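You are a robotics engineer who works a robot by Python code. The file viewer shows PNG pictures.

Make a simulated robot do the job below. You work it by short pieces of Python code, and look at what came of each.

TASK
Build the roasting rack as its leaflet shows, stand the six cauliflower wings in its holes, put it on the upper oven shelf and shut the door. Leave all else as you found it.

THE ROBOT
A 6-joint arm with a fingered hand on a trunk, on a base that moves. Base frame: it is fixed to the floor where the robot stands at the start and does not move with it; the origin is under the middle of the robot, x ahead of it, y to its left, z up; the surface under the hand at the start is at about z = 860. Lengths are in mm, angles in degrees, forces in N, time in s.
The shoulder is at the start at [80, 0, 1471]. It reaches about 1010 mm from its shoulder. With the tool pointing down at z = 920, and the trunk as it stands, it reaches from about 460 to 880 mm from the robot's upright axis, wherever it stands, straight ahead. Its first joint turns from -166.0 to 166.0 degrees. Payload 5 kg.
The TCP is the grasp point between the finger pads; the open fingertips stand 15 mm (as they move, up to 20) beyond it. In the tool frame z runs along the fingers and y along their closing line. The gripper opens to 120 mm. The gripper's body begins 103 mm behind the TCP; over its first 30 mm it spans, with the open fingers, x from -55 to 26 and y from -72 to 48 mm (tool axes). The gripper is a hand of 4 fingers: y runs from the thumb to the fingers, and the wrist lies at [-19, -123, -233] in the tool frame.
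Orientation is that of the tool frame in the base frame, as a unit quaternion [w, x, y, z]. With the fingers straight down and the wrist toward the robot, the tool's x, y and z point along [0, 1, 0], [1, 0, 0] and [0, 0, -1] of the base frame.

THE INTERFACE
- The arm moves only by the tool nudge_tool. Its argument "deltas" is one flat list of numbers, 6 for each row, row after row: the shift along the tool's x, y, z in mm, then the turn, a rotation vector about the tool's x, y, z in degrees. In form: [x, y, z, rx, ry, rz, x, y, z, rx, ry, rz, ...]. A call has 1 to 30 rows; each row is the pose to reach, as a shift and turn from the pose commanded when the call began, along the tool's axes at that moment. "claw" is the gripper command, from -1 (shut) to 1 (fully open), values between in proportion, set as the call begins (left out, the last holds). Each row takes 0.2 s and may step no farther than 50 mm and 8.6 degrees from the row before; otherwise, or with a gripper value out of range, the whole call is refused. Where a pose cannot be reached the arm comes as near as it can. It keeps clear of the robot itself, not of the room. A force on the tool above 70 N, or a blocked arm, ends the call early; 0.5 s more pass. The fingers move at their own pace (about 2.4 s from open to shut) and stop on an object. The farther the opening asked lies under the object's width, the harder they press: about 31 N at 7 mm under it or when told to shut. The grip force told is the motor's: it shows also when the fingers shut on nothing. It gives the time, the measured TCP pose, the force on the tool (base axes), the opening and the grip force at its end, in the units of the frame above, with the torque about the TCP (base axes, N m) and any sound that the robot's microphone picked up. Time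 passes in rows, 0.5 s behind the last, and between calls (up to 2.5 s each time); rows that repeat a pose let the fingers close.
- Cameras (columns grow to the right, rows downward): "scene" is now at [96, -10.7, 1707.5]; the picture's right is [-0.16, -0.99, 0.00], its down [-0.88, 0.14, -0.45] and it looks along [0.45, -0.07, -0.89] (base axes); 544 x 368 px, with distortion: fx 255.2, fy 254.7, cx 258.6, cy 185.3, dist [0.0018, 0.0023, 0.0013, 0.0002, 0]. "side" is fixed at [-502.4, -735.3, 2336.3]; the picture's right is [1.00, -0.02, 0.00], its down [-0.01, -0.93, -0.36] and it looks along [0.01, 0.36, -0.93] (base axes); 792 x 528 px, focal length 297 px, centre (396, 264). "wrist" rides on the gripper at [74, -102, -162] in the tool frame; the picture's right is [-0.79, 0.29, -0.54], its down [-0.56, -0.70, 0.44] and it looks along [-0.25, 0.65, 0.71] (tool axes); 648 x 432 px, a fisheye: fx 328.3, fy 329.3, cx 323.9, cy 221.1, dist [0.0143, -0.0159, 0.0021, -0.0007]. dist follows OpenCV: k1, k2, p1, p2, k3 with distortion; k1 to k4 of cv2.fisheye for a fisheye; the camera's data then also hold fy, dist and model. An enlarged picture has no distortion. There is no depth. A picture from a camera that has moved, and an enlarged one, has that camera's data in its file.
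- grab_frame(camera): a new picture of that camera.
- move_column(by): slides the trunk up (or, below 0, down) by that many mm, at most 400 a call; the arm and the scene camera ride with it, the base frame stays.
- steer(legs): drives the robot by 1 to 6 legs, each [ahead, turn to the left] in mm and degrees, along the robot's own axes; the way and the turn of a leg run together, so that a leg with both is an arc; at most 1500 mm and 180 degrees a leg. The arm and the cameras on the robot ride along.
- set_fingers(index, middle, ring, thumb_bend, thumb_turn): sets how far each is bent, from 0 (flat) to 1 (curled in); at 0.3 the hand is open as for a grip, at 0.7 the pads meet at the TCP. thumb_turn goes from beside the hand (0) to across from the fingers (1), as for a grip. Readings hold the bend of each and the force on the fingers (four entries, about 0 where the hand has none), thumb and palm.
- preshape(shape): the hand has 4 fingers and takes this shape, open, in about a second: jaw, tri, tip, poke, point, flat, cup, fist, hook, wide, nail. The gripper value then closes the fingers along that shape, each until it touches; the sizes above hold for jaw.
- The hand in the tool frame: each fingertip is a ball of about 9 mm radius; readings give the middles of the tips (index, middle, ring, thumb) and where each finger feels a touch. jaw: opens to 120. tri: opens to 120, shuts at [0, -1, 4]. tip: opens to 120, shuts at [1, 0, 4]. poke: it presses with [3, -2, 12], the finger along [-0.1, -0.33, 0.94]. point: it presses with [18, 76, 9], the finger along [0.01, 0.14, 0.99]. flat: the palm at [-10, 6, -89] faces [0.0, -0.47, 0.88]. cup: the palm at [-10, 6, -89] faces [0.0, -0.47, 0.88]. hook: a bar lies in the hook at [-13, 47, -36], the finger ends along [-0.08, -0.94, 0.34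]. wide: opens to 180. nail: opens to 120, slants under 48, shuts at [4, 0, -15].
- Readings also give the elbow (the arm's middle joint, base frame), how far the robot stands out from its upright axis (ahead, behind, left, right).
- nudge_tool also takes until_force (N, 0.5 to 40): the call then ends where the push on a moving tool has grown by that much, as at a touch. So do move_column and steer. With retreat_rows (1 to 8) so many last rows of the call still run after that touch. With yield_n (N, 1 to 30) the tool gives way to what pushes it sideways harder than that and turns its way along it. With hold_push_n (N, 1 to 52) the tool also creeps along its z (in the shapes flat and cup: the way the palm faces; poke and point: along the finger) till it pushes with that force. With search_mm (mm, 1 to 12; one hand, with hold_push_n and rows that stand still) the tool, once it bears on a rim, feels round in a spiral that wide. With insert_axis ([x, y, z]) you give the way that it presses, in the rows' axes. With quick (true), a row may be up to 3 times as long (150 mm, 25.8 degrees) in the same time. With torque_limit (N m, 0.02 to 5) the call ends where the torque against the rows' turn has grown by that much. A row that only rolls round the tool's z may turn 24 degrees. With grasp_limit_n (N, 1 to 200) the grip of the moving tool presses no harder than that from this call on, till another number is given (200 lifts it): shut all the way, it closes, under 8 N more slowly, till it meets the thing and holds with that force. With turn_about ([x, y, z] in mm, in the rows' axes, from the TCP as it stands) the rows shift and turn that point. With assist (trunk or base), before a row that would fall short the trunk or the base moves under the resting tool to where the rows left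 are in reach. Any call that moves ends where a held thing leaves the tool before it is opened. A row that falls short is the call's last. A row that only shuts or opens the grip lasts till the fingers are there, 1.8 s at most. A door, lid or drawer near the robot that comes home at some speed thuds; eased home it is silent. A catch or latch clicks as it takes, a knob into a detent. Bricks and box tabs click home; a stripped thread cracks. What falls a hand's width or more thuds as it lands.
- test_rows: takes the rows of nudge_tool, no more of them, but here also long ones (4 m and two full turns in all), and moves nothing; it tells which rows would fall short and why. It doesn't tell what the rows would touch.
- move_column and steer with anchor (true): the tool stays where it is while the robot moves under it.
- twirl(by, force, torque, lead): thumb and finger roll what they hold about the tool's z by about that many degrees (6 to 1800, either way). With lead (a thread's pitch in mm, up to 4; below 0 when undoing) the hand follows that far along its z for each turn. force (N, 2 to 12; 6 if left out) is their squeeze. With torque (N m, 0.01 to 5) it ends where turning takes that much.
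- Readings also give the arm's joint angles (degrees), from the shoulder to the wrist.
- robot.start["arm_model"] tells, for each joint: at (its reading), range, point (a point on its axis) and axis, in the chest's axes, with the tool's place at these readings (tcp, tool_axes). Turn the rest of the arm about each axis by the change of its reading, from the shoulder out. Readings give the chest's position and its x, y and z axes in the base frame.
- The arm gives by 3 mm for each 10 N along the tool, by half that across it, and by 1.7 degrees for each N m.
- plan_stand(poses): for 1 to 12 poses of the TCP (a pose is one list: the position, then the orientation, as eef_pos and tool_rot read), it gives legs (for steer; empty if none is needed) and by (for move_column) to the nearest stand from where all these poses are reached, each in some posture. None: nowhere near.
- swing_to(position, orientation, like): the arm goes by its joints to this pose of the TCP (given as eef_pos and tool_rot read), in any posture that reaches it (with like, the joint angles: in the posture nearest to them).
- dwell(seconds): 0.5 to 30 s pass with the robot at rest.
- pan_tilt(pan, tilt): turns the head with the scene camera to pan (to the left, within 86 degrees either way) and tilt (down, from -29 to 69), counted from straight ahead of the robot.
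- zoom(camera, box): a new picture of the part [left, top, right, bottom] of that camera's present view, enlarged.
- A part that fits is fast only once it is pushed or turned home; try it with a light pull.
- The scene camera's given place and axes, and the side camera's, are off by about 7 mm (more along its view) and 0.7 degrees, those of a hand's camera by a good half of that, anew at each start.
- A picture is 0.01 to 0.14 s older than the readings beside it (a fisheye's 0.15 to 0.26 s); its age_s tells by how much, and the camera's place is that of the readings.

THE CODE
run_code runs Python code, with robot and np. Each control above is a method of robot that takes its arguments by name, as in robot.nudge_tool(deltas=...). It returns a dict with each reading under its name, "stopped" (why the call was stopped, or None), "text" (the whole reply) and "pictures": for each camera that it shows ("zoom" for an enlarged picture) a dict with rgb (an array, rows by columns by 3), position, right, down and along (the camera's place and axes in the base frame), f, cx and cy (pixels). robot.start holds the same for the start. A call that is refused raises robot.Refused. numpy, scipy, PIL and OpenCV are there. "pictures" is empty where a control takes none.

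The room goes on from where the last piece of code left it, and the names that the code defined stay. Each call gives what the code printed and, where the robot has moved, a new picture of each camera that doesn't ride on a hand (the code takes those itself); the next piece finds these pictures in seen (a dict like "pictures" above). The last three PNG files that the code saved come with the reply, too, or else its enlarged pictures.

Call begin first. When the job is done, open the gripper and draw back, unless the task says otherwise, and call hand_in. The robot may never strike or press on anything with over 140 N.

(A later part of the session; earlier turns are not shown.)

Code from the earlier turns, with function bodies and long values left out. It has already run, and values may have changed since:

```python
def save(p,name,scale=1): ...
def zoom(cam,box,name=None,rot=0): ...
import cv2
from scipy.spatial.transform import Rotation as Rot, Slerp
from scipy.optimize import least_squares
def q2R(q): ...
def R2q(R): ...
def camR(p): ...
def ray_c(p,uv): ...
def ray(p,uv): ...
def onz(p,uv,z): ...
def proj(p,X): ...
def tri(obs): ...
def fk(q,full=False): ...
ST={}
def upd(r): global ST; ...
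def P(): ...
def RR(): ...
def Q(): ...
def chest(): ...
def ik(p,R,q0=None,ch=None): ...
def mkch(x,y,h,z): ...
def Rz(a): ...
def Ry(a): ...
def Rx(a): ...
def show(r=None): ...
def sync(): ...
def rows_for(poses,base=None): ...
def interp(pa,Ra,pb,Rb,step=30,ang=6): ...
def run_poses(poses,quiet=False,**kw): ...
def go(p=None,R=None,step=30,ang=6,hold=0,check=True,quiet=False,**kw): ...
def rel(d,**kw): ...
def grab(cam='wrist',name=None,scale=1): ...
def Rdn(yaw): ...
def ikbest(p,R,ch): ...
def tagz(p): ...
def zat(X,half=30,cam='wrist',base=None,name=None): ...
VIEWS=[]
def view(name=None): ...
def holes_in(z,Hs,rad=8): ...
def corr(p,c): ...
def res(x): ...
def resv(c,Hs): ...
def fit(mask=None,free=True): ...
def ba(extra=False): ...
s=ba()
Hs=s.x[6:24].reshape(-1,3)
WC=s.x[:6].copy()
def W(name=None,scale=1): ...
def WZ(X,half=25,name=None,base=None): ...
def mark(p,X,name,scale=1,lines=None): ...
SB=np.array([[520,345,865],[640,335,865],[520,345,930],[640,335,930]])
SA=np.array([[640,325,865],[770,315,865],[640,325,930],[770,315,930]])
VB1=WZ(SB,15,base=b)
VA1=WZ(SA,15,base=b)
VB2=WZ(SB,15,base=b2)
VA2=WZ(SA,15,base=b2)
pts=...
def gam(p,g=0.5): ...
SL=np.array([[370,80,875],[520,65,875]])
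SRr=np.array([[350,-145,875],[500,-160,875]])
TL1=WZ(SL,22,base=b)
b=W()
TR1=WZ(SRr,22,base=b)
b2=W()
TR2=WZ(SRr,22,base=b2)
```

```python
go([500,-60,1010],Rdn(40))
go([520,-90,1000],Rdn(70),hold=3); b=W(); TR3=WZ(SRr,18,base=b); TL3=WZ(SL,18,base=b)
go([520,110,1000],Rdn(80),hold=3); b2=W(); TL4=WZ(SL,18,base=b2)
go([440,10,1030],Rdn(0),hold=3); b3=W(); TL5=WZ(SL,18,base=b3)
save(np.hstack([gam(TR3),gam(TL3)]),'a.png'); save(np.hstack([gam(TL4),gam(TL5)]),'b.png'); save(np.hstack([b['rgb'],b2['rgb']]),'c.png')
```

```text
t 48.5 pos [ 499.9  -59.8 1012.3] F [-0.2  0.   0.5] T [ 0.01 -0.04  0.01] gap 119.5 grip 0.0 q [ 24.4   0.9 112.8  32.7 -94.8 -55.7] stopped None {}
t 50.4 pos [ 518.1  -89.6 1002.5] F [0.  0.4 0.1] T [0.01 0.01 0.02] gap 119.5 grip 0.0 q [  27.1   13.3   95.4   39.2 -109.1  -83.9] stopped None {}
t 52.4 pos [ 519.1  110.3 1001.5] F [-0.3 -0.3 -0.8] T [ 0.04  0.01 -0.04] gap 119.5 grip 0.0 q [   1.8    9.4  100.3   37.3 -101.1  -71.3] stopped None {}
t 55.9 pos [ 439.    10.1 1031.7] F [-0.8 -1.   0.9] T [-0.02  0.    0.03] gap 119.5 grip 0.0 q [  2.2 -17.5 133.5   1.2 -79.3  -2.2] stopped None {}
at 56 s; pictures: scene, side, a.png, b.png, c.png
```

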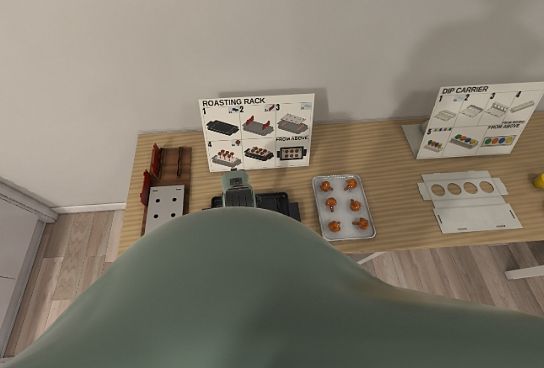

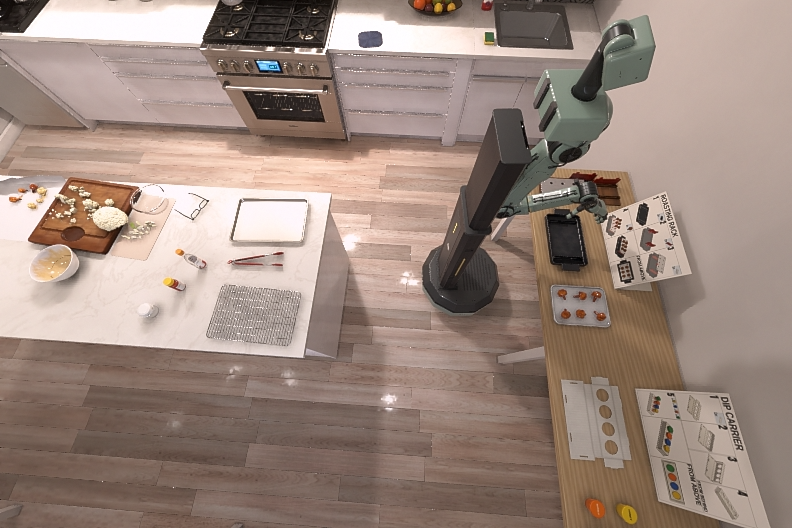

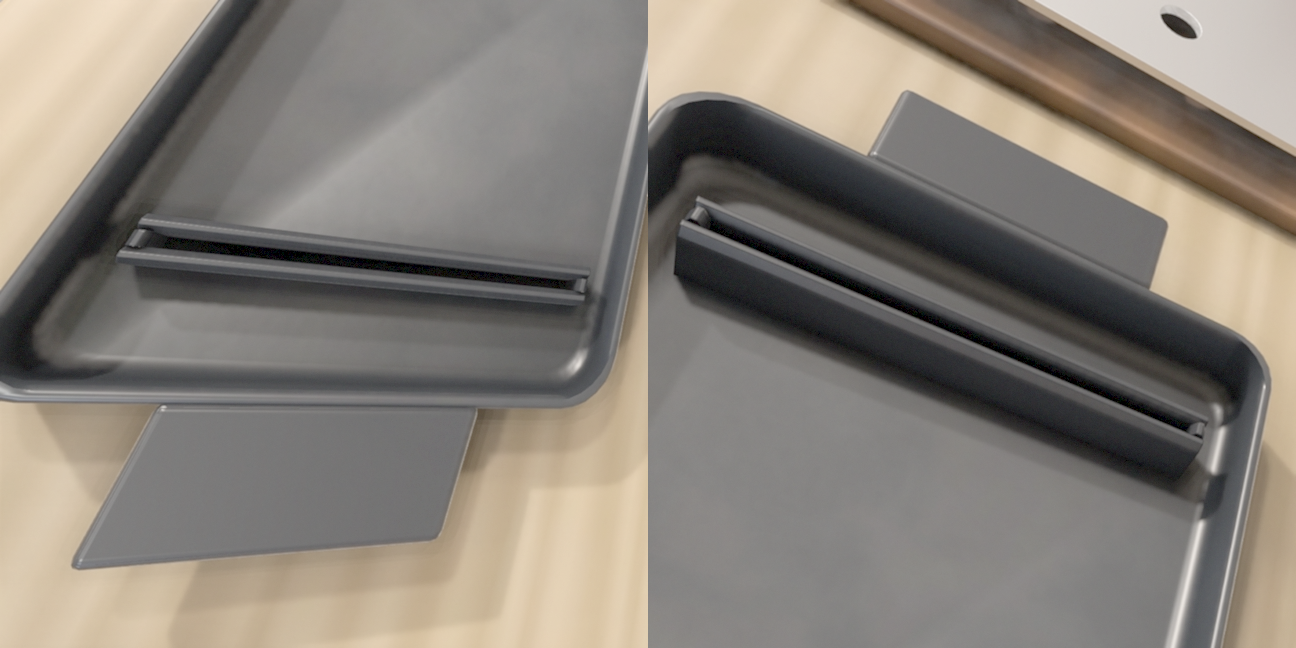

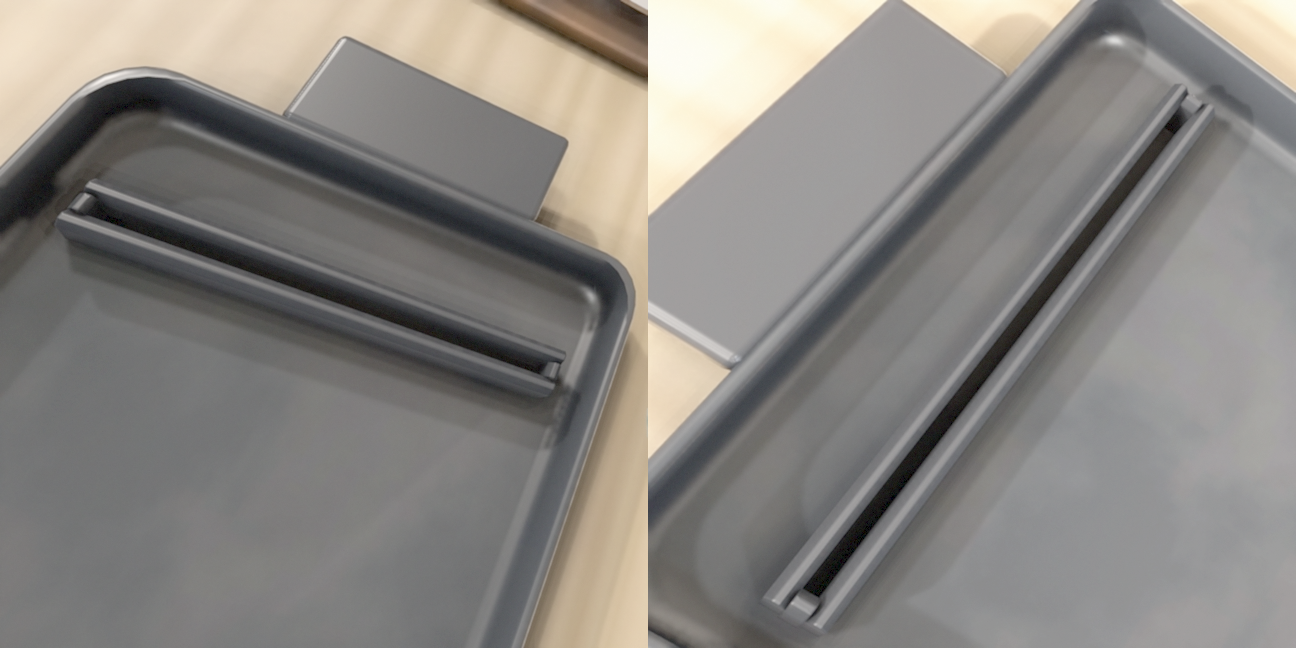

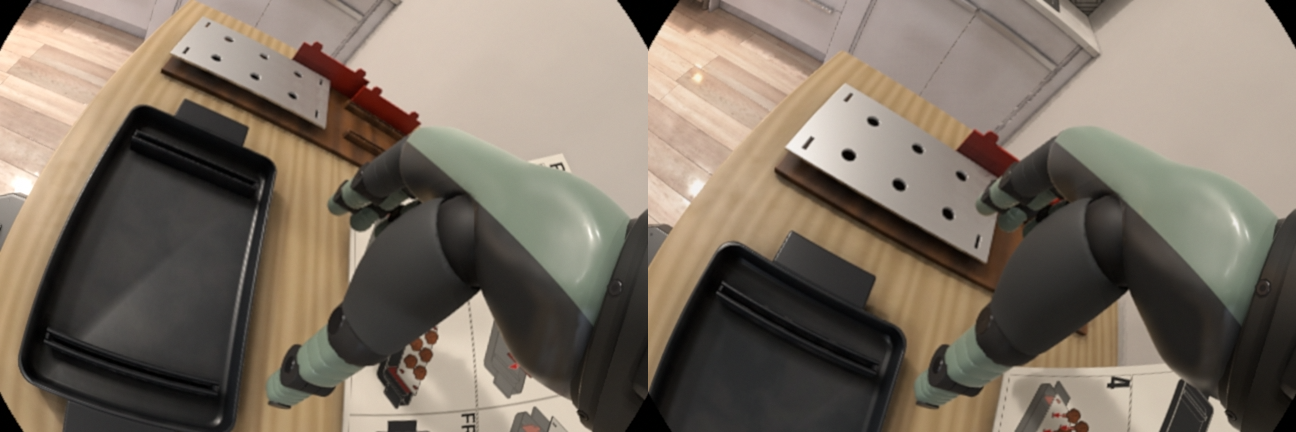

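```python
pts={'Lnl':[(TL1,(128,543)),(TL3,(49,200)),(TL4,(89,182)),(TL5,(124,603))],
'Lnr':[(TL1,(165,568)),(TL3,(32,223)),(TL4,(61,213)),(TL5,(170,626))],
'Lfl':[(TL1,(551,141)),(TL3,(558,423)),(TL4,(564,355)),(TL5,(535,87))],
'Lfr':[(TL1,(575,156)),(TL3,(552,440)),(TL4,(553,385)),(TL5,(562,106))],
'Rnl':[(TR1,(160,547)),(TR2,(109,546)),(TR3,(143,218))],
'Rnr':[(TR1,(198,565)),(TR2,(148,570)),(TR3,(120,254))],
'Rfl':[(TR1,(478,71)),(TR2,(521,71)),(TR3,(588,272))],
'Rfr':[(TR1,(501,85)),(TR2,(545,88)),(TR3,(583,299))],
'hLf':[(TL1,(281,57)),(TL3,(519,222)),(TL4,(567,141))],
'hLn':[(TL3,(259,91)),(TL4,(343,37))],
'hRn':[(TR1,(499,563)),(TR2,(505,575)),(TR3,(74,567))],
'hRf':[(TR1,(632,274)),(TR3,(438,538))],
'hRni':[(TR1,(403,505)),(TR2,(393,513)),(TR3,(160,407))],
'Lnr bottom':[(TL3,(27,273)),(TL4,(69,240))],
}
TP={}
for k,v in pts.items(): TP[k],e=tri(v); print(k,TP[k],e)
for s_ in 'LR':
    n=(TP[s_+'nl']+TP[s_+'nr'])/2; f=(TP[s_+'fl']+TP[s_+'fr'])/2; print(s_,(n+f)/2,np.linalg.norm(f-n),np.degrees(np.arctan2(*(f-n)[1::-1])))
print(onz(VA2,[(439,41),(450,47),(347,446),(359,451)],920.3))
```

```text
Lnl [358.05  76.41 882.94] [0.62, 0.65, 1.42, 0.8]
Lnr [357.14  66.41 883.48] [0.52, 0.58, 1.21, 1.0]
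Lfl [507.19  64.53 882.06] [0.21, 0.48, 1.29, 0.92]
Lfr [505.5   55.   884.58] [0.48, 0.34, 1.02, 0.85]
Rnl [ 342.14 -138.74  886.7 ] [0.54, 1.19, 1.01]
Rnr [ 341.33 -148.87  886.17] [0.97, 1.3, 0.75]
Rfl [ 487.76 -150.51  889.02] [0.66, 0.86, 0.46]
Rfr [ 488.1  -160.03  887.36] [1.04, 0.95, 0.11]
hLf [481.2  136.81 888.44] [0.29, 0.8, 1.03]
hLn [394.45 142.83 889.02] [1.08, 1.08]
hRn [ 366.55 -220.92  890.31] [0.55, 0.66, 0.37]
hRf [ 452.08 -226.08  895.89] [0.15, 0.15]
hRni [ 368.91 -188.08  892.51] [0.87, 1.12, 0.67]
Lnr bottom [357.86  63.15 865.97] [0.46, 0.46]
L [431.97  65.59 883.26] 149.20485360540138 -4.475665707861328
R [ 414.83 -149.53  887.31] 146.65630707305175 -4.484721278025693
[[795.   312.4  920.3 ]
 [794.92 308.7  920.3 ]
 [654.76 319.03 920.3 ]
 [654.65 315.84 920.3 ]]
at 56 s; pictures: none, as the robot has not moved
```

```python
def traypts(x):
    cx,cy,yaw,z,Lr,w,hl,hy,hz=x; D=216; R=Rz(yaw); o=np.array([cx,cy,0]); d={}
    for s_,sy in (('L',1),('R',-1)):
        for e,sx in (('n',-1),('f',1)):
            for r,sr in (('l',1),('r',-1)): d[s_+e+r]=o+R@np.array([sx*Lr/2,sy*D/2+sr*w/2,z])
            d['h'+s_+e]=o+R@np.array([sx*hl/2,sy*hy,hz])
    return d
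vs=[TL1,TL3,TL4,TL5,TR1,TR2,TR3]; vid={id(v):i for i,v in enumerate(vs)}
vid[id(TR3)]=1
def f(x):
    d=traypts(x[:9]); e=x[9:].reshape(-1,6); r=[]
    for k,v in pts.items():
        if k in d:
            for p,uv in v: r.append((proj(corr(p,e[vid[id(p)]]),d[k])-uv)/p['f']*300/.3)
    return np.r_[np.concatenate(r),(e[:,:3]/.8).ravel(),(e[:,3:]/.13).ravel()]
s=least_squares(f,np.r_[423,-42,-4.5,884,148,10,87,182,890,np.zeros(36)],loss='soft_l1',f_scale=2)
print(s.x[:9],np.sqrt(np.diag(np.linalg.inv(s.jac.T@s.jac)))[:9],np.sqrt(np.mean(s.fun**2))); print(s.x[9:].reshape(-1,6))
TRAY=s.x[:9].copy()
def trayw(u,v,z): return np.array([TRAY[0],TRAY[1],0])+Rz(TRAY[2])@np.array([u,v,z])
print(trayw(0,108,884),trayw(0,-108,884))
for zc in (1551,1500,1470):
    ch=mkch(0,0,0,zc); print(zc)
    for n,p,y in [('supA',[735,314,908],85.7),('supAhi',[735,314,990],85.7),('supB',[610,349,908],85),('supBhi',[610,349,990],85),('slotL',trayw(10,108,903),85.5),('slotLhi',trayw(10,108,970),85.5),('slotR',trayw(10,-108,903),85.5),('slotRhi',trayw(10,-108,950),85.5)]:
        print(' ',n,*ikbest(p,Rdn(y),ch))
```

```text
[424.04 -41.82  -4.45 882.16 149.64   9.86  87.63 183.87 886.91] [0.48 0.45 0.06 0.74 0.31 0.11 0.26 0.25 0.87] 1.0920629876027368
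[[-0.13 -0.09 -0.11 -0.01 -0.03  0.03]
 [ 0.12  0.38 -0.52  0.07  0.   -0.08]
 [ 0.72  0.53  0.42  0.04  0.13 -0.06]
 [-0.16  0.4   0.37 -0.01 -0.05 -0.08]
 [-0.51  0.31 -0.55 -0.08 -0.14  0.  ]
 [-0.03 -0.3  -0.4  -0.03  0.02  0.12]]
[432.42  65.85 884.  ] [ 415.65 -149.5   884.  ]
1551
  supA [-16.5   53.17  11.93  41.75 -53.33 -90.59] 43.10284676738311
  supAhi [-16.06  59.01  11.93  39.43 -61.36 -85.95] 11.57131203465393
  supB [-22.65  32.88  48.51  35.48 -66.69 -72.49] 2.8348383935990335e-13
  supBhi [-22.65  30.8   66.    32.83 -79.47 -63.46] 3.0492557273718076e-13
  slotL [  9.01  -0.53  95.77  37.18 -96.89 -90.44] 3.8213418629314056e-13
  slotLhi [   9.01    0.18  106.25   38.55 -105.74  -83.44] 1.4918454187181434e-12
  slotR [  37.66    9.82   83.25   32.86 -111.81 -115.8 ] 1.1872356251718312e-13
  slotRhi [  37.15    9.02   90.59   34.58 -115.   -111.18] 16.797425305575423
1500
  supA [-16.2   56.76  11.93  40.24 -58.33 -87.68] 22.668241338209718
  supAhi [-15.93  56.25  26.21  36.45 -71.87 -78.18] 4.1801629263655426e-13
  supB [-22.65  31.03  60.41  33.5  -74.98 -66.47] 7.187242081484914e-13
  supBhi [-22.65  31.44  73.48  32.29 -86.32 -59.06] 2.155199093245309e-13
  slotL [   9.01   -0.16  103.91   38.12 -103.64  -85.16] 3.530278970757014e-13
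  slotLhi [   9.01    1.95  113.05   40.44 -112.36  -77.68] 2.462616467969916e-13
  slotR [  37.07    8.9    91.17   34.72 -115.   -110.79] 19.504460521839707
  slotRhi [  36.24    7.5    98.13   36.53 -115.   -106.19] 50.29465130166374
1470
  supA [-16.07  58.94  11.93  39.46 -61.27 -86.01] 11.913624955205611
  supAhi [-15.93  53.96  36.02  35.26 -77.97 -73.61] 2.29347271729438e-13
  supB [-22.65  30.8   65.84  32.85 -79.33 -63.55] 2.9339113453177074e-13
  supBhi [-22.65  32.31  77.08  32.21 -90.1  -56.68] 2.1802239809743833e-13
  slotL [   9.01    0.55  108.22   38.99 -107.56  -81.91] 2.643680565530792e-13
  slotLhi [   8.85    2.94  116.66   41.74 -115.    -74.24] 5.433640901093311
  slotR [  36.51    8.     95.59   35.84 -115.   -107.86] 39.37002389845937
  slotRhi [  35.84    6.7   102.55   37.87 -115.   -103.22] 69.0210565192702
at 56 s; pictures: none, as the robot has not moved
```

```python
def claw(v,n=6,quiet=False,**kw):
    r=upd(robot.nudge_tool(deltas=[0.]*6*n,claw=float(v),**kw))
    if r['stopped']: sync()
    if not quiet: show(r); print('   tips',np.array(r['fingertips']).tolist(),'ff',r['finger forces'],'bend',r['bend'])
    return r
def gapv(g): return g/60-1
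go([560,300,1030],Rdn(60))
go([600,345,1000],Rdn(85))
ims=[]
for g in (80,50,30,16,8,0):
    claw(gapv(g))
    if g in (30,0): ims.append(W()['rgb'])
claw(gapv(30))
save(np.hstack(ims),'a.png')
```

```text
t 58.6 pos [ 556.3  300.5 1033.2] F [-0.5  0.2 -0.5] T [ 0.01  0.01 -0.02] gap 119.5 grip 0.1 q [-23.   15.   98.   21.6 -82.9 -34. ] stopped None {}
t 60.2 pos [ 596.   345.1 1002.3] F [ 0.7 -0.4  0.7] T [0.03 0.01 0.01] gap 119.5 grip 0.1 q [-22.7  28.7  71.5  32.6 -82.4 -61.6] stopped None {}
t 62.3 pos [ 598.7  345.  1000.8] F [ 1.  -0.3  0.9] T [0.01 0.   0.  ] gap 82.5 grip 0.0 q [-22.8  28.7  71.4  32.4 -82.4 -61.6] stopped None {}
   tips [[8.1, 48.9, 5.6], [-13.4, 48.9, 5.3], [-34.4, 50.0, 0.3], [-0.6, -50.4, 3.9]] ff [0.1, 0.0, 0.1, 0.1, 0.0, 0.0] bend [0.43, 0.43, 0.43, 0.42, 0.99]
t 64.5 pos [ 598.7  344.9 1000.8] F [ 0.4 -0.6  0.4] T [0.01 0.03 0.01] gap 49.4 grip 0.1 q [-22.8  28.7  71.4  32.4 -82.4 -61.6] stopped None {}
   tips [[8.3, 34.0, 4.7], [-14.5, 34.5, 4.9], [-34.5, 35.8, -0.1], [0.2, -34.5, 4.9]] ff [0.1, 0.0, 0.0, 0.1, 0.0, 0.0] bend [0.53, 0.53, 0.53, 0.54, 1.0]
t 66.5 pos [ 598.7  344.9 1000.8] F [0.1 0.  0.1] T [0.01 0.01 0.02] gap 30.9 grip 0.1 q [-22.8  28.7  71.4  32.4 -82.4 -61.6] stopped None {}
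   tips [[7.3, 24.8, 4.1], [-13.9, 24.7, 5.7], [-34.9, 24.1, -0.6], [-0.1, -25.4, 2.9]] ff [0.0, 0.0, 0.0, 0.0, 0.1, 0.0] bend [0.6, 0.6, 0.6, 0.6, 1.0]
t 68.5 pos [ 598.7  344.9 1000.8] F [0.5 0.5 0.5] T [-0.02  0.01  0.02] gap 16.7 grip 0.0 q [-22.8  28.7  71.4  32.4 -82.4 -61.6] stopped None {}
   tips [[8.6, 17.6, 3.5], [-14.3, 17.3, 5.6], [-35.3, 17.0, 0.3], [0.3, -18.0, 2.9]] ff [0.1, 0.0, 0.0, 0.0, 0.0, 0.0] bend [0.65, 0.65, 0.65, 0.65, 1.0]
t 70.5 pos [ 598.7  344.9 1000.8] F [-0.3  0.6 -0.6] T [ 0.01  0.02 -0.02] gap 8.8 grip 0.0 q [-22.8  28.7  71.4  32.4 -82.4 -61.6] stopped None {}
   tips [[8.4, 11.7, 3.6], [-13.7, 13.0, 3.8], [-35.5, 13.6, 0.0], [0.3, -14.4, 2.6]] ff [0.1, 0.0, 0.0, 0.1, 0.0, 0.0] bend [0.68, 0.68, 0.67, 0.67, 1.0]
t 72.3 pos [ 598.7  344.9 1000.8] F [-0.1  0.3 -0.4] T [ 0.01 -0.01  0.  ] gap 0.0 grip 31.0 q [-22.8  28.7  71.4  32.4 -82.4 -61.6] stopped None {}
   tips [[10.1, 8.0, 4.5], [-14.5, 3.0, 2.4], [-35.1, 5.3, -0.1], [0.8, -1.3, 0.6]] ff [0.0, 0.1, 0.0, 0.0, 0.1, 0.0] bend [0.7, 0.72, 0.71, 0.72, 1.0]
t 74.5 pos [ 598.7  344.9 1000.8] F [ 0.3 -0.2  0.3] T [0.02 0.   0.01] gap 28.8 grip 0.0 q [-22.8  28.7  71.4  32.4 -82.4 -61.6] stopped None {}
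   tips [[7.8, 23.6, 5.0], [-13.5, 23.4, 5.6], [-35.9, 25.0, -0.4], [0.1, -24.8, 3.2]] ff [0.0, 0.0, 0.0, 0.1, 0.0, 0.0] bend [0.6, 0.6, 0.6, 0.6, 1.0]
at 75 s; pictures: scene, side, a.png
```

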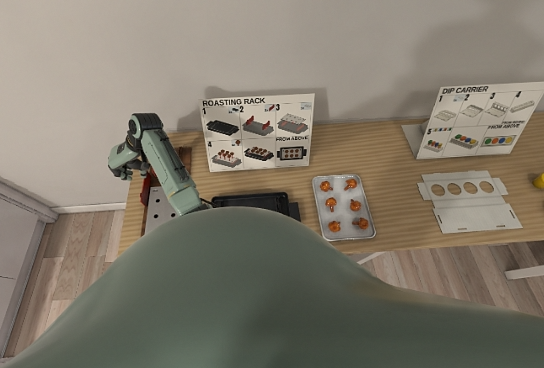

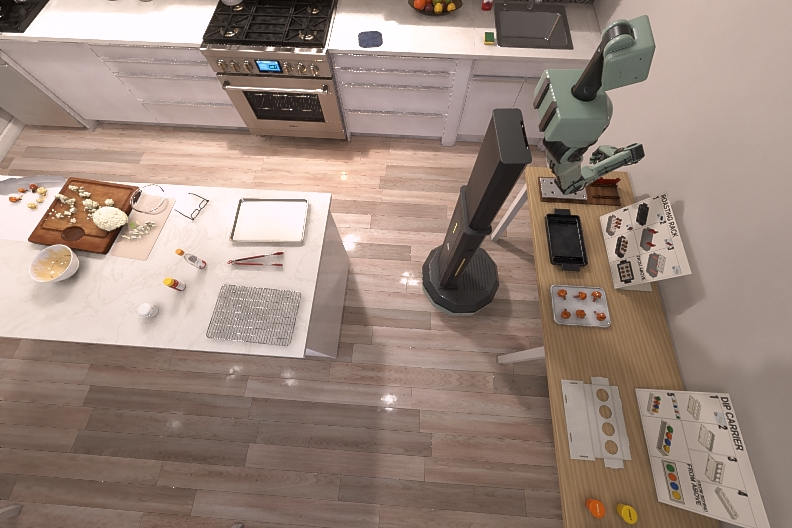

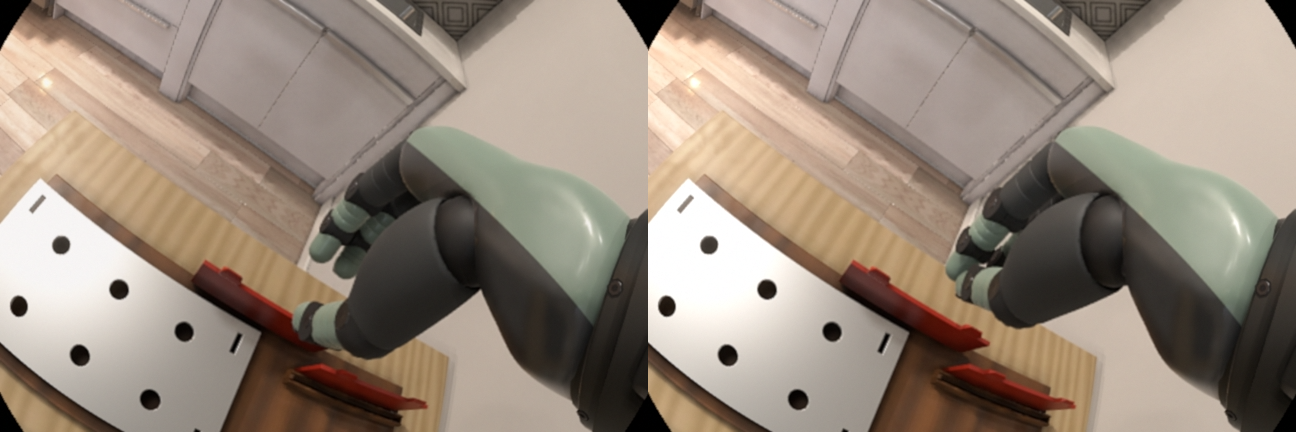

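```python
def settle(t=0.6):
    r=upd(robot.dwell(seconds=t)); return r
def supmodel(c,yaw):
    # c = centre of top edge, yaw = direction of long axis
    R=Rz(yaw); out=[]
    for sy in (-2,2):
        out.append([np.array(c)+R@np.array(v) for v in [(-70,sy,0),(70,sy,0),(70,sy,-50),(-70,sy,-50),(-70,sy,0)]])
    return out
Bc=np.array([600.2,349.8,920.4]); Ac=np.array([724.9,314.0,920.3])
go([601.3,349.9,950],Rdn(85),step=15); settle(); show()
b=W(); z=WZ(np.vstack(supmodel(Bc,-5)),10,base=b); i1=mark(z,None,None,lines=supmodel(Bc,-5))
go([601.3,349.9,911.5],Rdn(85),step=8,until_force=3); settle(); show()
b=W(); z=WZ(np.vstack(supmodel(Bc,-5)),10,base=b); i2=mark(z,None,None,lines=supmodel(Bc,-5))
save(np.hstack([i1,i2]),'a.png')
```

```text
t 75.8 pos [597.9 348.8 950.4] F [ 0.8 -0.9  0.8] T [ 0.    0.01 -0.04] gap 29.0 grip 0.0 q [-23.2  29.2  62.1  33.3 -74.8 -66.1] stopped None {}
t 76.4 pos [598.1 349.1 950.3] F [ 0.   0.6 -0.3] T [0.   0.01 0.02] gap 29.0 grip 0.0 q [-23.2  29.3  61.9  33.3 -74.7 -66.1] stopped None {}
t 78.3 pos [598.5 350.3 911.6] F [ 0.2 -0.6  0.1] T [-0.03 -0.01  0.  ] gap 29.0 grip 0.1 q [-23.3  30.7  52.9  34.7 -68.4 -70.5] stopped None {}
t 78.9 pos [598.7 350.1 911.9] F [-0.6 -0.6  0. ] T [ 0.01 -0.01 -0.02] gap 29.0 grip 0.1 q [-23.3  30.7  53.   34.7 -68.4 -70.5] stopped None {}
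at 79 s; pictures: scene, side, a.png
```

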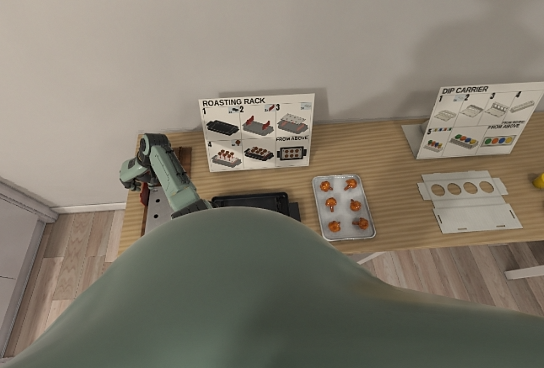

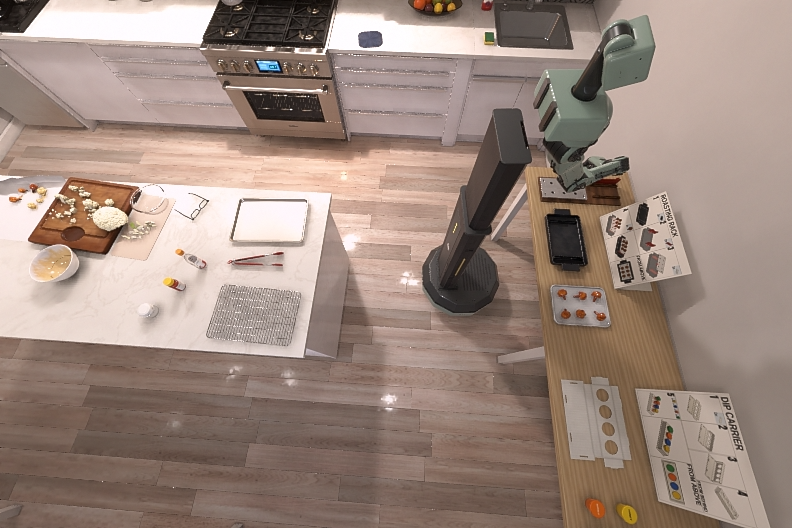

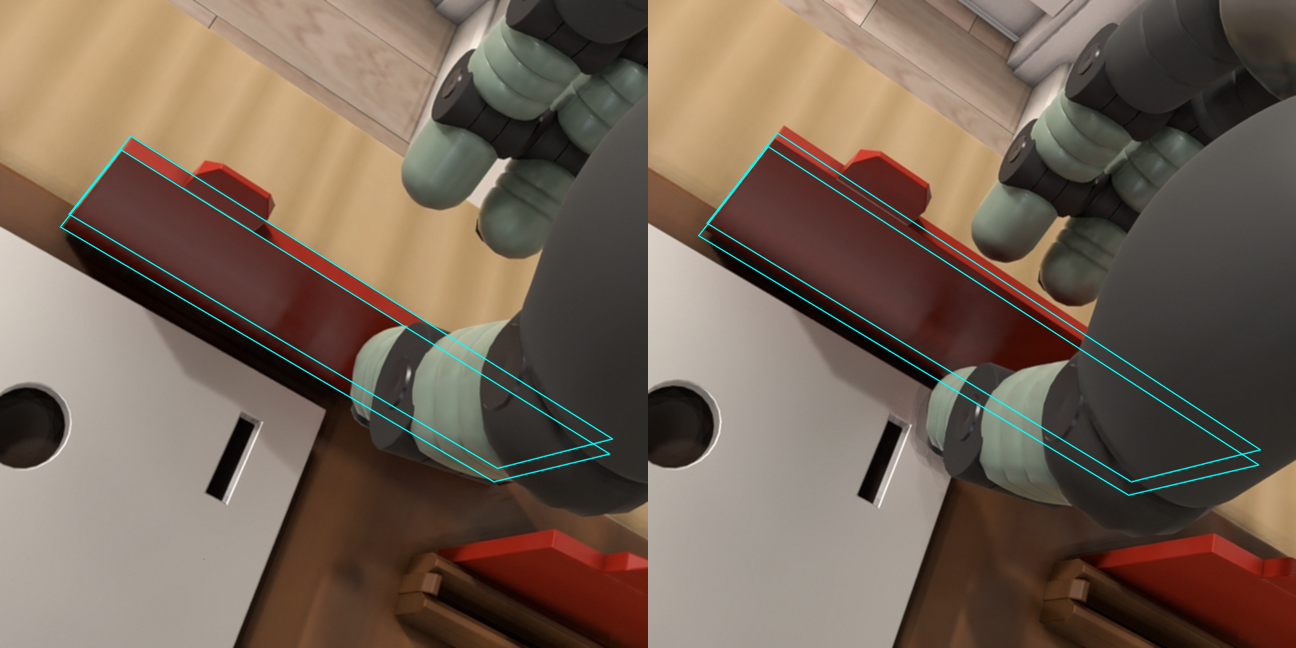

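```python
rel([0.8,0.5,0],quiet=True)
claw(gapv(12),n=4)
claw(-1,n=8)
print(ST['text'])
b=W(); z=WZ(np.vstack(supmodel(Bc,-5)),10,base=b); i1=mark(z,None,None,lines=supmodel(Bc,-5))
save(i1,'a.png')
```

```text
t 81.3 pos [600.7 350.4 911.6] F [-0.4  0.3  0.5] T [0.02 0.   0.02] gap 11.5 grip 0.0 q [-23.2  30.9  52.7  34.7 -68.3 -70.6] stopped None {}
   tips [[7.3, 15.5, 4.8], [-13.9, 14.6, 4.5], [-35.8, 15.8, -0.2], [0.3, -15.7, 3.6]] ff [0.1, 0.1, 0.0, 0.0, 0.1, 0.1] bend [0.65, 0.66, 0.66, 0.66, 1.0]
t 83.7 pos [600.8 350.4 911.4] F [-0.4 -0.9 -0.1] T [ 0.04 -0.02 -0.05] gap 0.0 grip 30.8 q [-23.2  30.9  52.6  34.7 -68.2 -70.7] stopped None {}
   tips [[9.8, 8.0, 4.6], [-14.5, 7.0, 4.1], [-35.0, 5.5, 0.8], [2.1, -9.4, 3.3]] ff [20.7, 5.9, 3.7, 0.0, 30.3, 0.0] bend [0.69, 0.71, 0.71, 0.7, 1.0]
t: 83.7
eef_pos: [600.8, 350.4, 911.4]
tool_rot: [-0.001, 0.043, 0.999, -0.001]
ft_force: [-0.4, -0.9, -0.1]
mean force: [0.05, -0.11, -0.09]
wrist_torque: [0.04, -0.02, -0.05]
finger_gap: 0.0
grip_force: 30.8
shape: jaw
bend: [0.69, 0.71, 0.71, 0.7, 1.0]
finger forces: [20.7, 5.9, 3.7, 0.0, 30.3, 0.0]
fingertips: [[9.8, 8.0, 4.6], [-14.5, 7.0, 4.1], [-35.0, 5.5, 0.8], [2.1, -9.4, 3.3]]
touch: [[9.0, 2.6, 4.7], [-12.3, 1.5, 2.3], [-34.1, -1.1, 0.3], [1.0, -1.6, 4.0]]
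joint angles: [-23.2, 30.9, 0.0, 52.6, 34.7, -68.2, -70.7]
elbow: [303.7, 96.4, 1220.4]
joints allow a turn about the tool's z of: [140.0, -20.0]
trunk travel left (down, up): [-832.0, 8.0]
robot x, y, heading: [-2.7, 3.2, 0.0]
stands out: [661.0, 296.0, 408.0, 338.0]
chest position: [0.2, 1.5, 1550.4]
chest axes: [[1.0, 0.0, -0.0001], [0.0, 1.0, -0.0001], [0.0001, 0.0001, 1.0]]
head pan, tilt: [-9.2, 63.1]
at 84 s; pictures: scene, side, a.png
```

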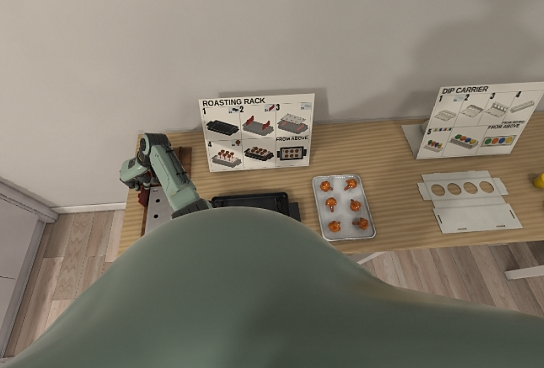

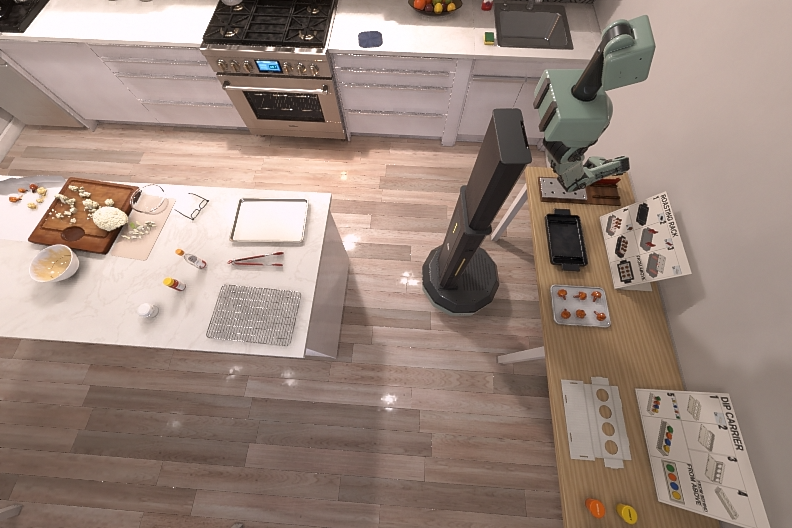

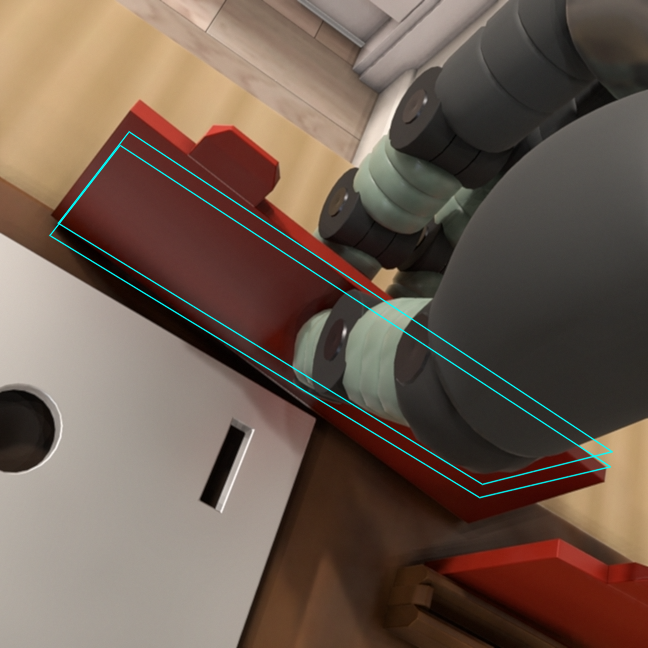

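```python
rel([0,0,20],step=5); rel([0,0,50],step=15); settle(1.0); show(); print(ST['text'].split('\n')[3:5])
def tool2w(X,p=None):
    tp,tR=(p['tp'],p['tR']) if p is not None else (P(),RR()); return np.array(X,float)@tR.T+tp
box=np.array([[sx*76,0,z] for sx in (-1,1) for z in (-22,42)])
b=W(); H_B=WZ(tool2w(box),8,base=b); save(gam(H_B,.7),'a.png',2)
```

```text
t 84.9 pos [601.1 350.6 932.4] F [ 0.4  0.2 -1.6] T [0.05 0.02 0.  ] gap 0.0 grip 31.0 q [-23.2  30.1  57.5  33.9 -71.6 -68.1] stopped None {}
t 86.1 pos [600.3 349.  984.8] F [ 0.2  0.1 -1.7] T [-0.02  0.    0.02] gap 0.0 grip 31.4 q [-23.2  29.3  67.4  32.5 -79.2 -63.1] stopped None {}
t 87.1 pos [600.6 349.3 984.4] F [-0.4  0.5 -1.5] T [ 0.02  0.   -0.01] gap 0.0 grip 30.9 q [-23.2  29.4  67.2  32.6 -79.2 -63.1] stopped None {}
['ft_force: [-0.4, 0.5, -1.5]', 'mean force: [-0.29, -0.03, -0.81]']
at 87 s; pictures: scene, side, a.png
```

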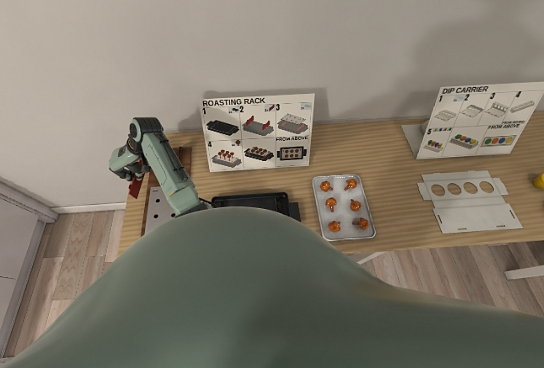

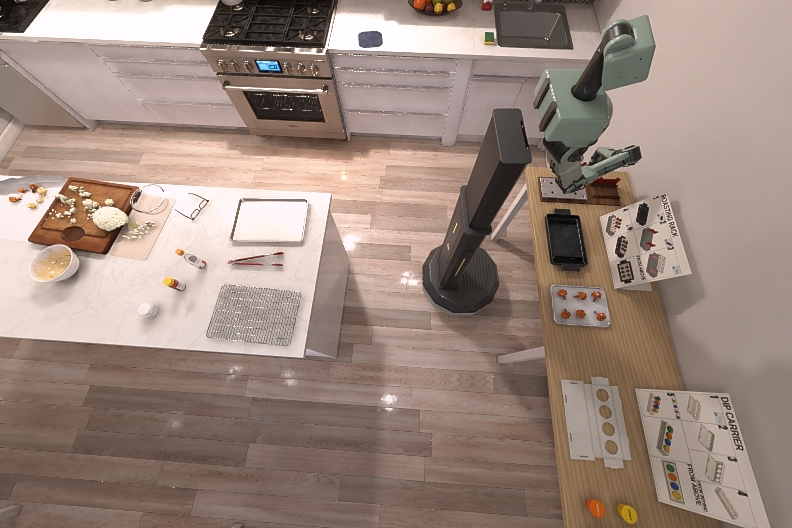

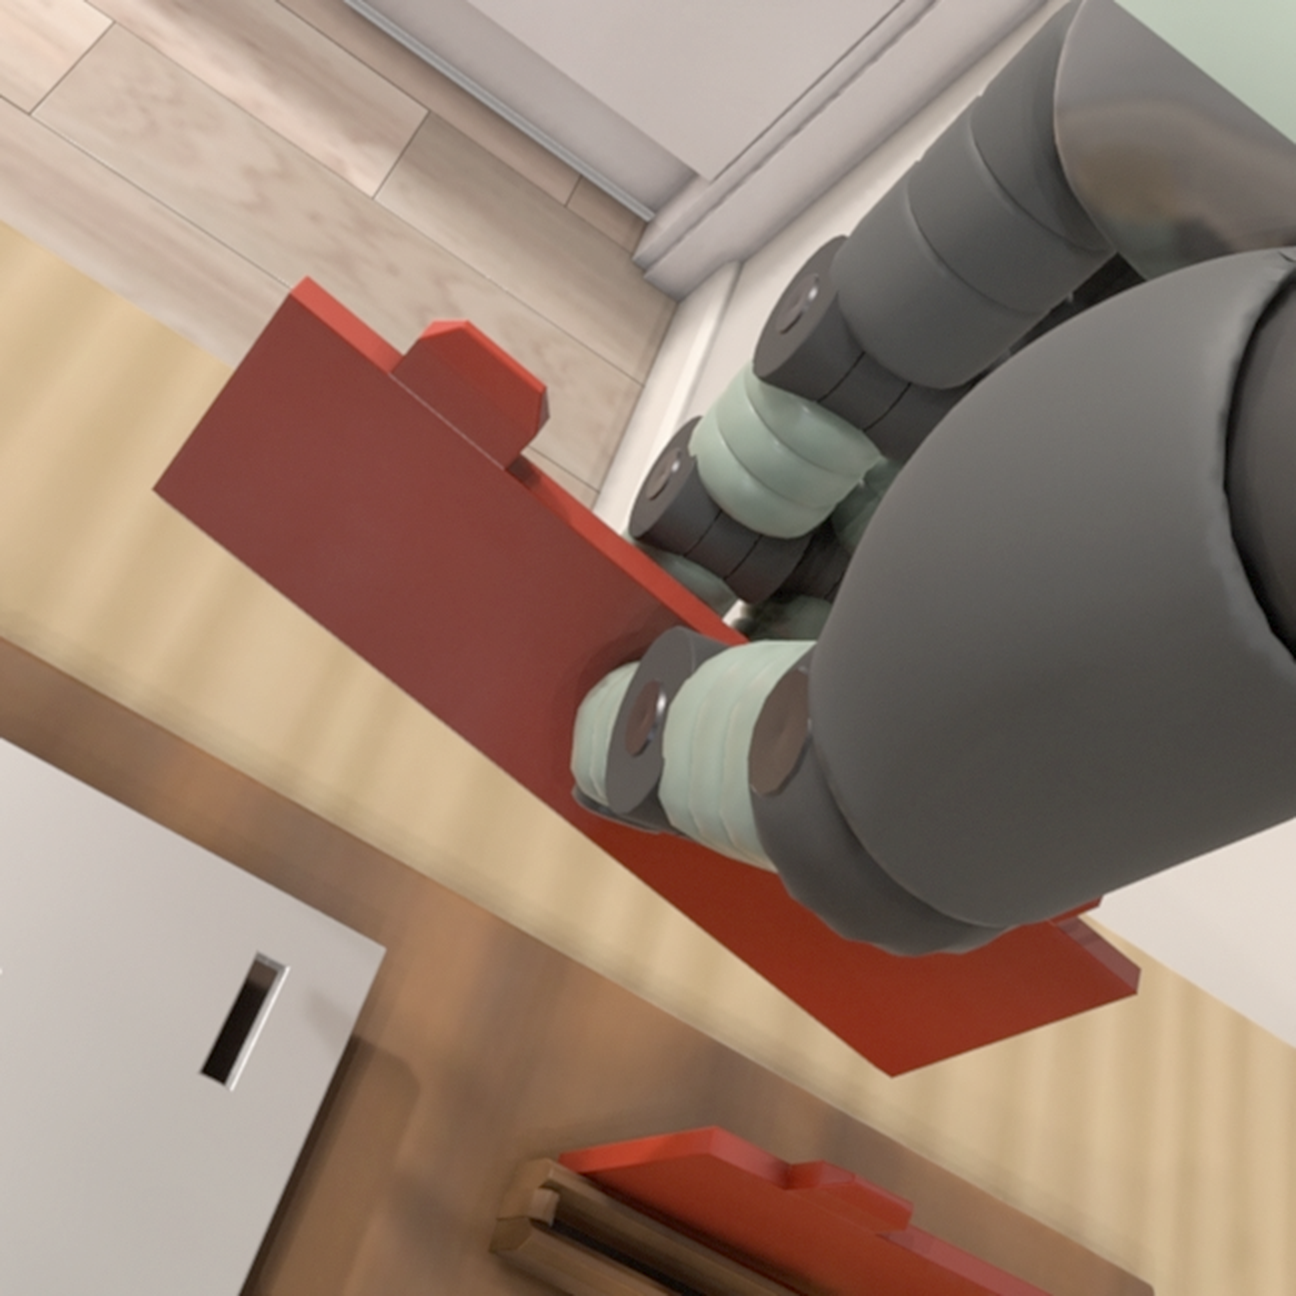

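```python
allv=[z for b_,z in VIEWS]
allc=[corr(z,WC) for z in allv]+[VB1,VB2,TL1,TR1,TR2,TR3,TL4,TL5,H_B]
CTp=np.mean([v['tR'].T@(v['position']-v['tp']) for v in allc],0)
CTR=Rot.from_matrix([v['tR'].T@camR(v) for v in allc]).mean().as_matrix()
print(CTp,CTR)
def intool(p):
    q=dict(p); q['position']=CTp; q['right'],q['down'],q['along']=CTR.T; return q
def pnp(p,M,uv,x0):
    M=np.array(M,float); uv=np.array(uv,float)
    f=lambda x:(proj(p,M@Rot.from_rotvec(x[3:]).as_matrix().T+x[:3])-uv).ravel()
    s=least_squares(f,x0); return s.x[:3],Rot.from_rotvec(s.x[3:]).as_matrix(),s.fun
def h2(uv,k=2): return (np.array(uv,float)+.5)/k-.5
# support frame = tool-like axes: x along length, y thickness, z down; origin at top centre
SM=[(70,-2,0),(70,2,0),(70,-2,50),(-70,-2,50),(-70,-2,0),(-70,2,0)]
sp,sR,e=pnp(intool(H_B),SM,h2([(290,293),(307,275),(153,488),(892,1077),(1137,993),(1141,971)]),[0,0,-9,0,0,0])
print(sp,np.degrees(Rot.from_matrix(sR).as_rotvec()),e)
def tool_for(op,oR,sp,sR):
    R=oR@sR.T; return np.array(op)-R@sp,R
slotR=Rdn(TRAY[2]+90)
for zt in (915,950):
    p,R=tool_for(trayw(0,108,zt),slotR,sp,sR); print(p,ik(p,R))
```

```text
[  75.32 -104.01 -161.26] [[-0.79 -0.56 -0.26]
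 [ 0.29 -0.71  0.65]
 [-0.55  0.44  0.71]]
[ -0.02   1.54 -10.63] [ 4.65 -1.95  9.01] [-0.31 -0.13  0.3   0.06  0.07  0.12 -0.13 -0.02 -0.1   1.01  0.16 -1.04]
[432.16  65.18 904.29] (array([  11.01,    2.27,   90.96,   40.95, -103.95,  -98.63]), 1.4445021789592468e-11)
[432.16  65.18 939.29] (array([  11.01,    2.24,   96.86,   42.08, -108.34,  -94.59]), 2.3270624475635476e-13)
at 87 s; pictures: none, as the robot has not moved
```

```python
def traylines(x=None):
    x=TRAY if x is None else x
    d=traypts(x); return [[d[s_+'n'+r],d[s_+'f'+r]] for s_ in 'LR' for r in 'lr']
def heldlines(p,sp,sR):
    return [tool2w(np.array([(70,sy,0),(70,sy,50),(-70,sy,50),(-70,sy,0),(70,sy,0)])@sR.T+sp,p) for sy in (-2,)]
go([540,330,995],step=20)
p,R=tool_for(trayw(0,108,990),slotR,sp,sR); go(p,R,step=25,ang=4)
p,R=tool_for(trayw(0,108,945),slotR,sp,sR); go(p,R,step=12); settle(); show(); print(p)
b=W(); z=WZ(np.vstack([tool2w(box),trayw(-78,108,880),trayw(78,108,880)]),8,base=b)
z2=dict(z); z2['rgb']=gam(z,.55)
mark(z2,None,'a.png',2,lines=traylines()+heldlines(z,sp,sR))
```

```text
t 88.4 pos [537.7 330.3 995.6] F [ 0.3 -0.2 -1.1] T [-0.01  0.03 -0.02] gap 0.0 grip 31.3 q [-23.8  19.4  85.3  31.8 -85.6 -58.3] stopped None {}
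t 91.4 pos [431.  65. 981.] F [ 0.2  0.6 -1.3] T [-0.02  0.02 -0.01] gap 0.0 grip 31.7 q [  10.6    2.6  103.5   43.6 -113.4  -89.3] stopped None {}
t 92.6 pos [431.6  65.8 935.9] F [-0.5 -0.5 -0.7] T [-0.03  0.02  0.01] gap 0.0 grip 30.9 q [  10.6    2.1   96.5   41.6 -107.9  -94.7] stopped None {}
t 93.2 pos [431.6  65.8 936. ] F [ 0.2 -0.5 -0.8] T [-0.01  0.02 -0.01] gap 0.0 grip 31.4 q [  10.6    2.    96.6   41.6 -107.8  -94.7] stopped None {}
[432.16  65.18 934.29]
at 93 s; pictures: scene, side, a.png
```

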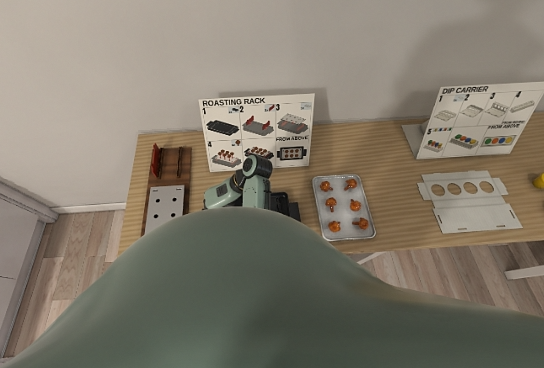

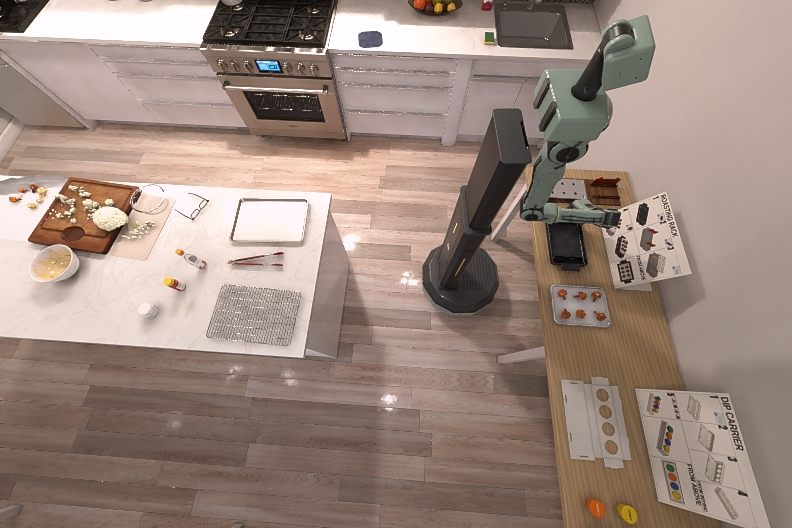

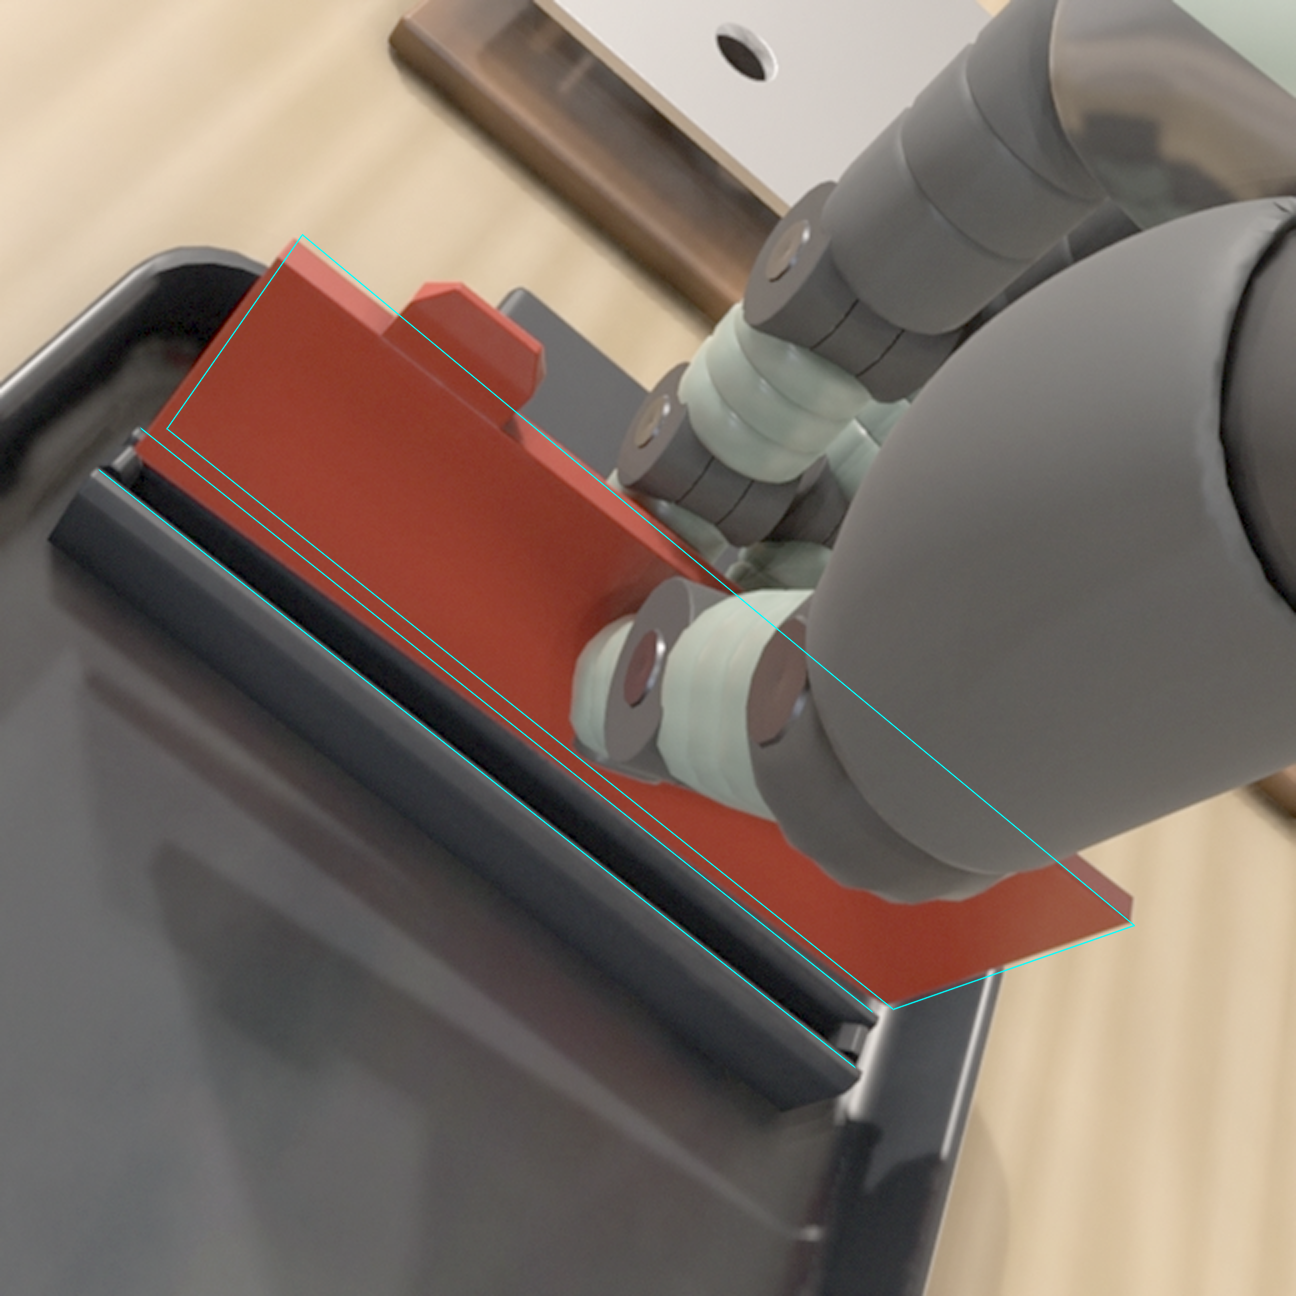

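```python
def eul(R): return np.degrees(Rot.from_matrix(R).as_rotvec())
def supfit(z,uv,idx=range(6),k=2):
    M=np.array(SM)[list(idx)]
    sp_,sR_,e=pnp(intool(z),M,h2(uv,k),[0,0,-9,0,0,0]); print('in tool',sp_,eul(sR_),'res',np.abs(e).max())
    Rw=camR(z)@CTR.T; pw=z['position']-Rw@CTp   # tool pose by this picture
    B=np.array([(70,0,50),(-70,0,50),(0,0,0)])@sR_.T+sp_; Bw=B@Rw.T+pw
    print('tray frame: bottom ends, top centre\n',totray(Bw))
    return sp_,sR_
def totray(X): return (np.array(X)-np.array([TRAY[0],TRAY[1],0]))@Rz(TRAY[2])
sp2,sR2=supfit(z,[(279,259),(296,239),(134,448),(884,1005),(1131,921),(1134,898)])
print(totray(onz(z,h2([(138,430),(97,471),(877,1018),(860,1072)]),882.2)))
```

```text
in tool [ -0.41   1.11 -10.75] [ 4.94 -0.46  5.83] res 1.123046358662691
tray frame: bottom ends, top centre
 [[-71.54 100.48 899.48]
 [ 68.17 108.68 895.79]
 [ -0.4  105.27 947.61]]
[[-74.84 112.34 882.2 ]
 [-74.82 102.68 882.2 ]
 [ 76.09 112.54 882.2 ]
 [ 76.03 102.94 882.2 ]]
at 93 s; pictures: none, as the robot has not moved
```

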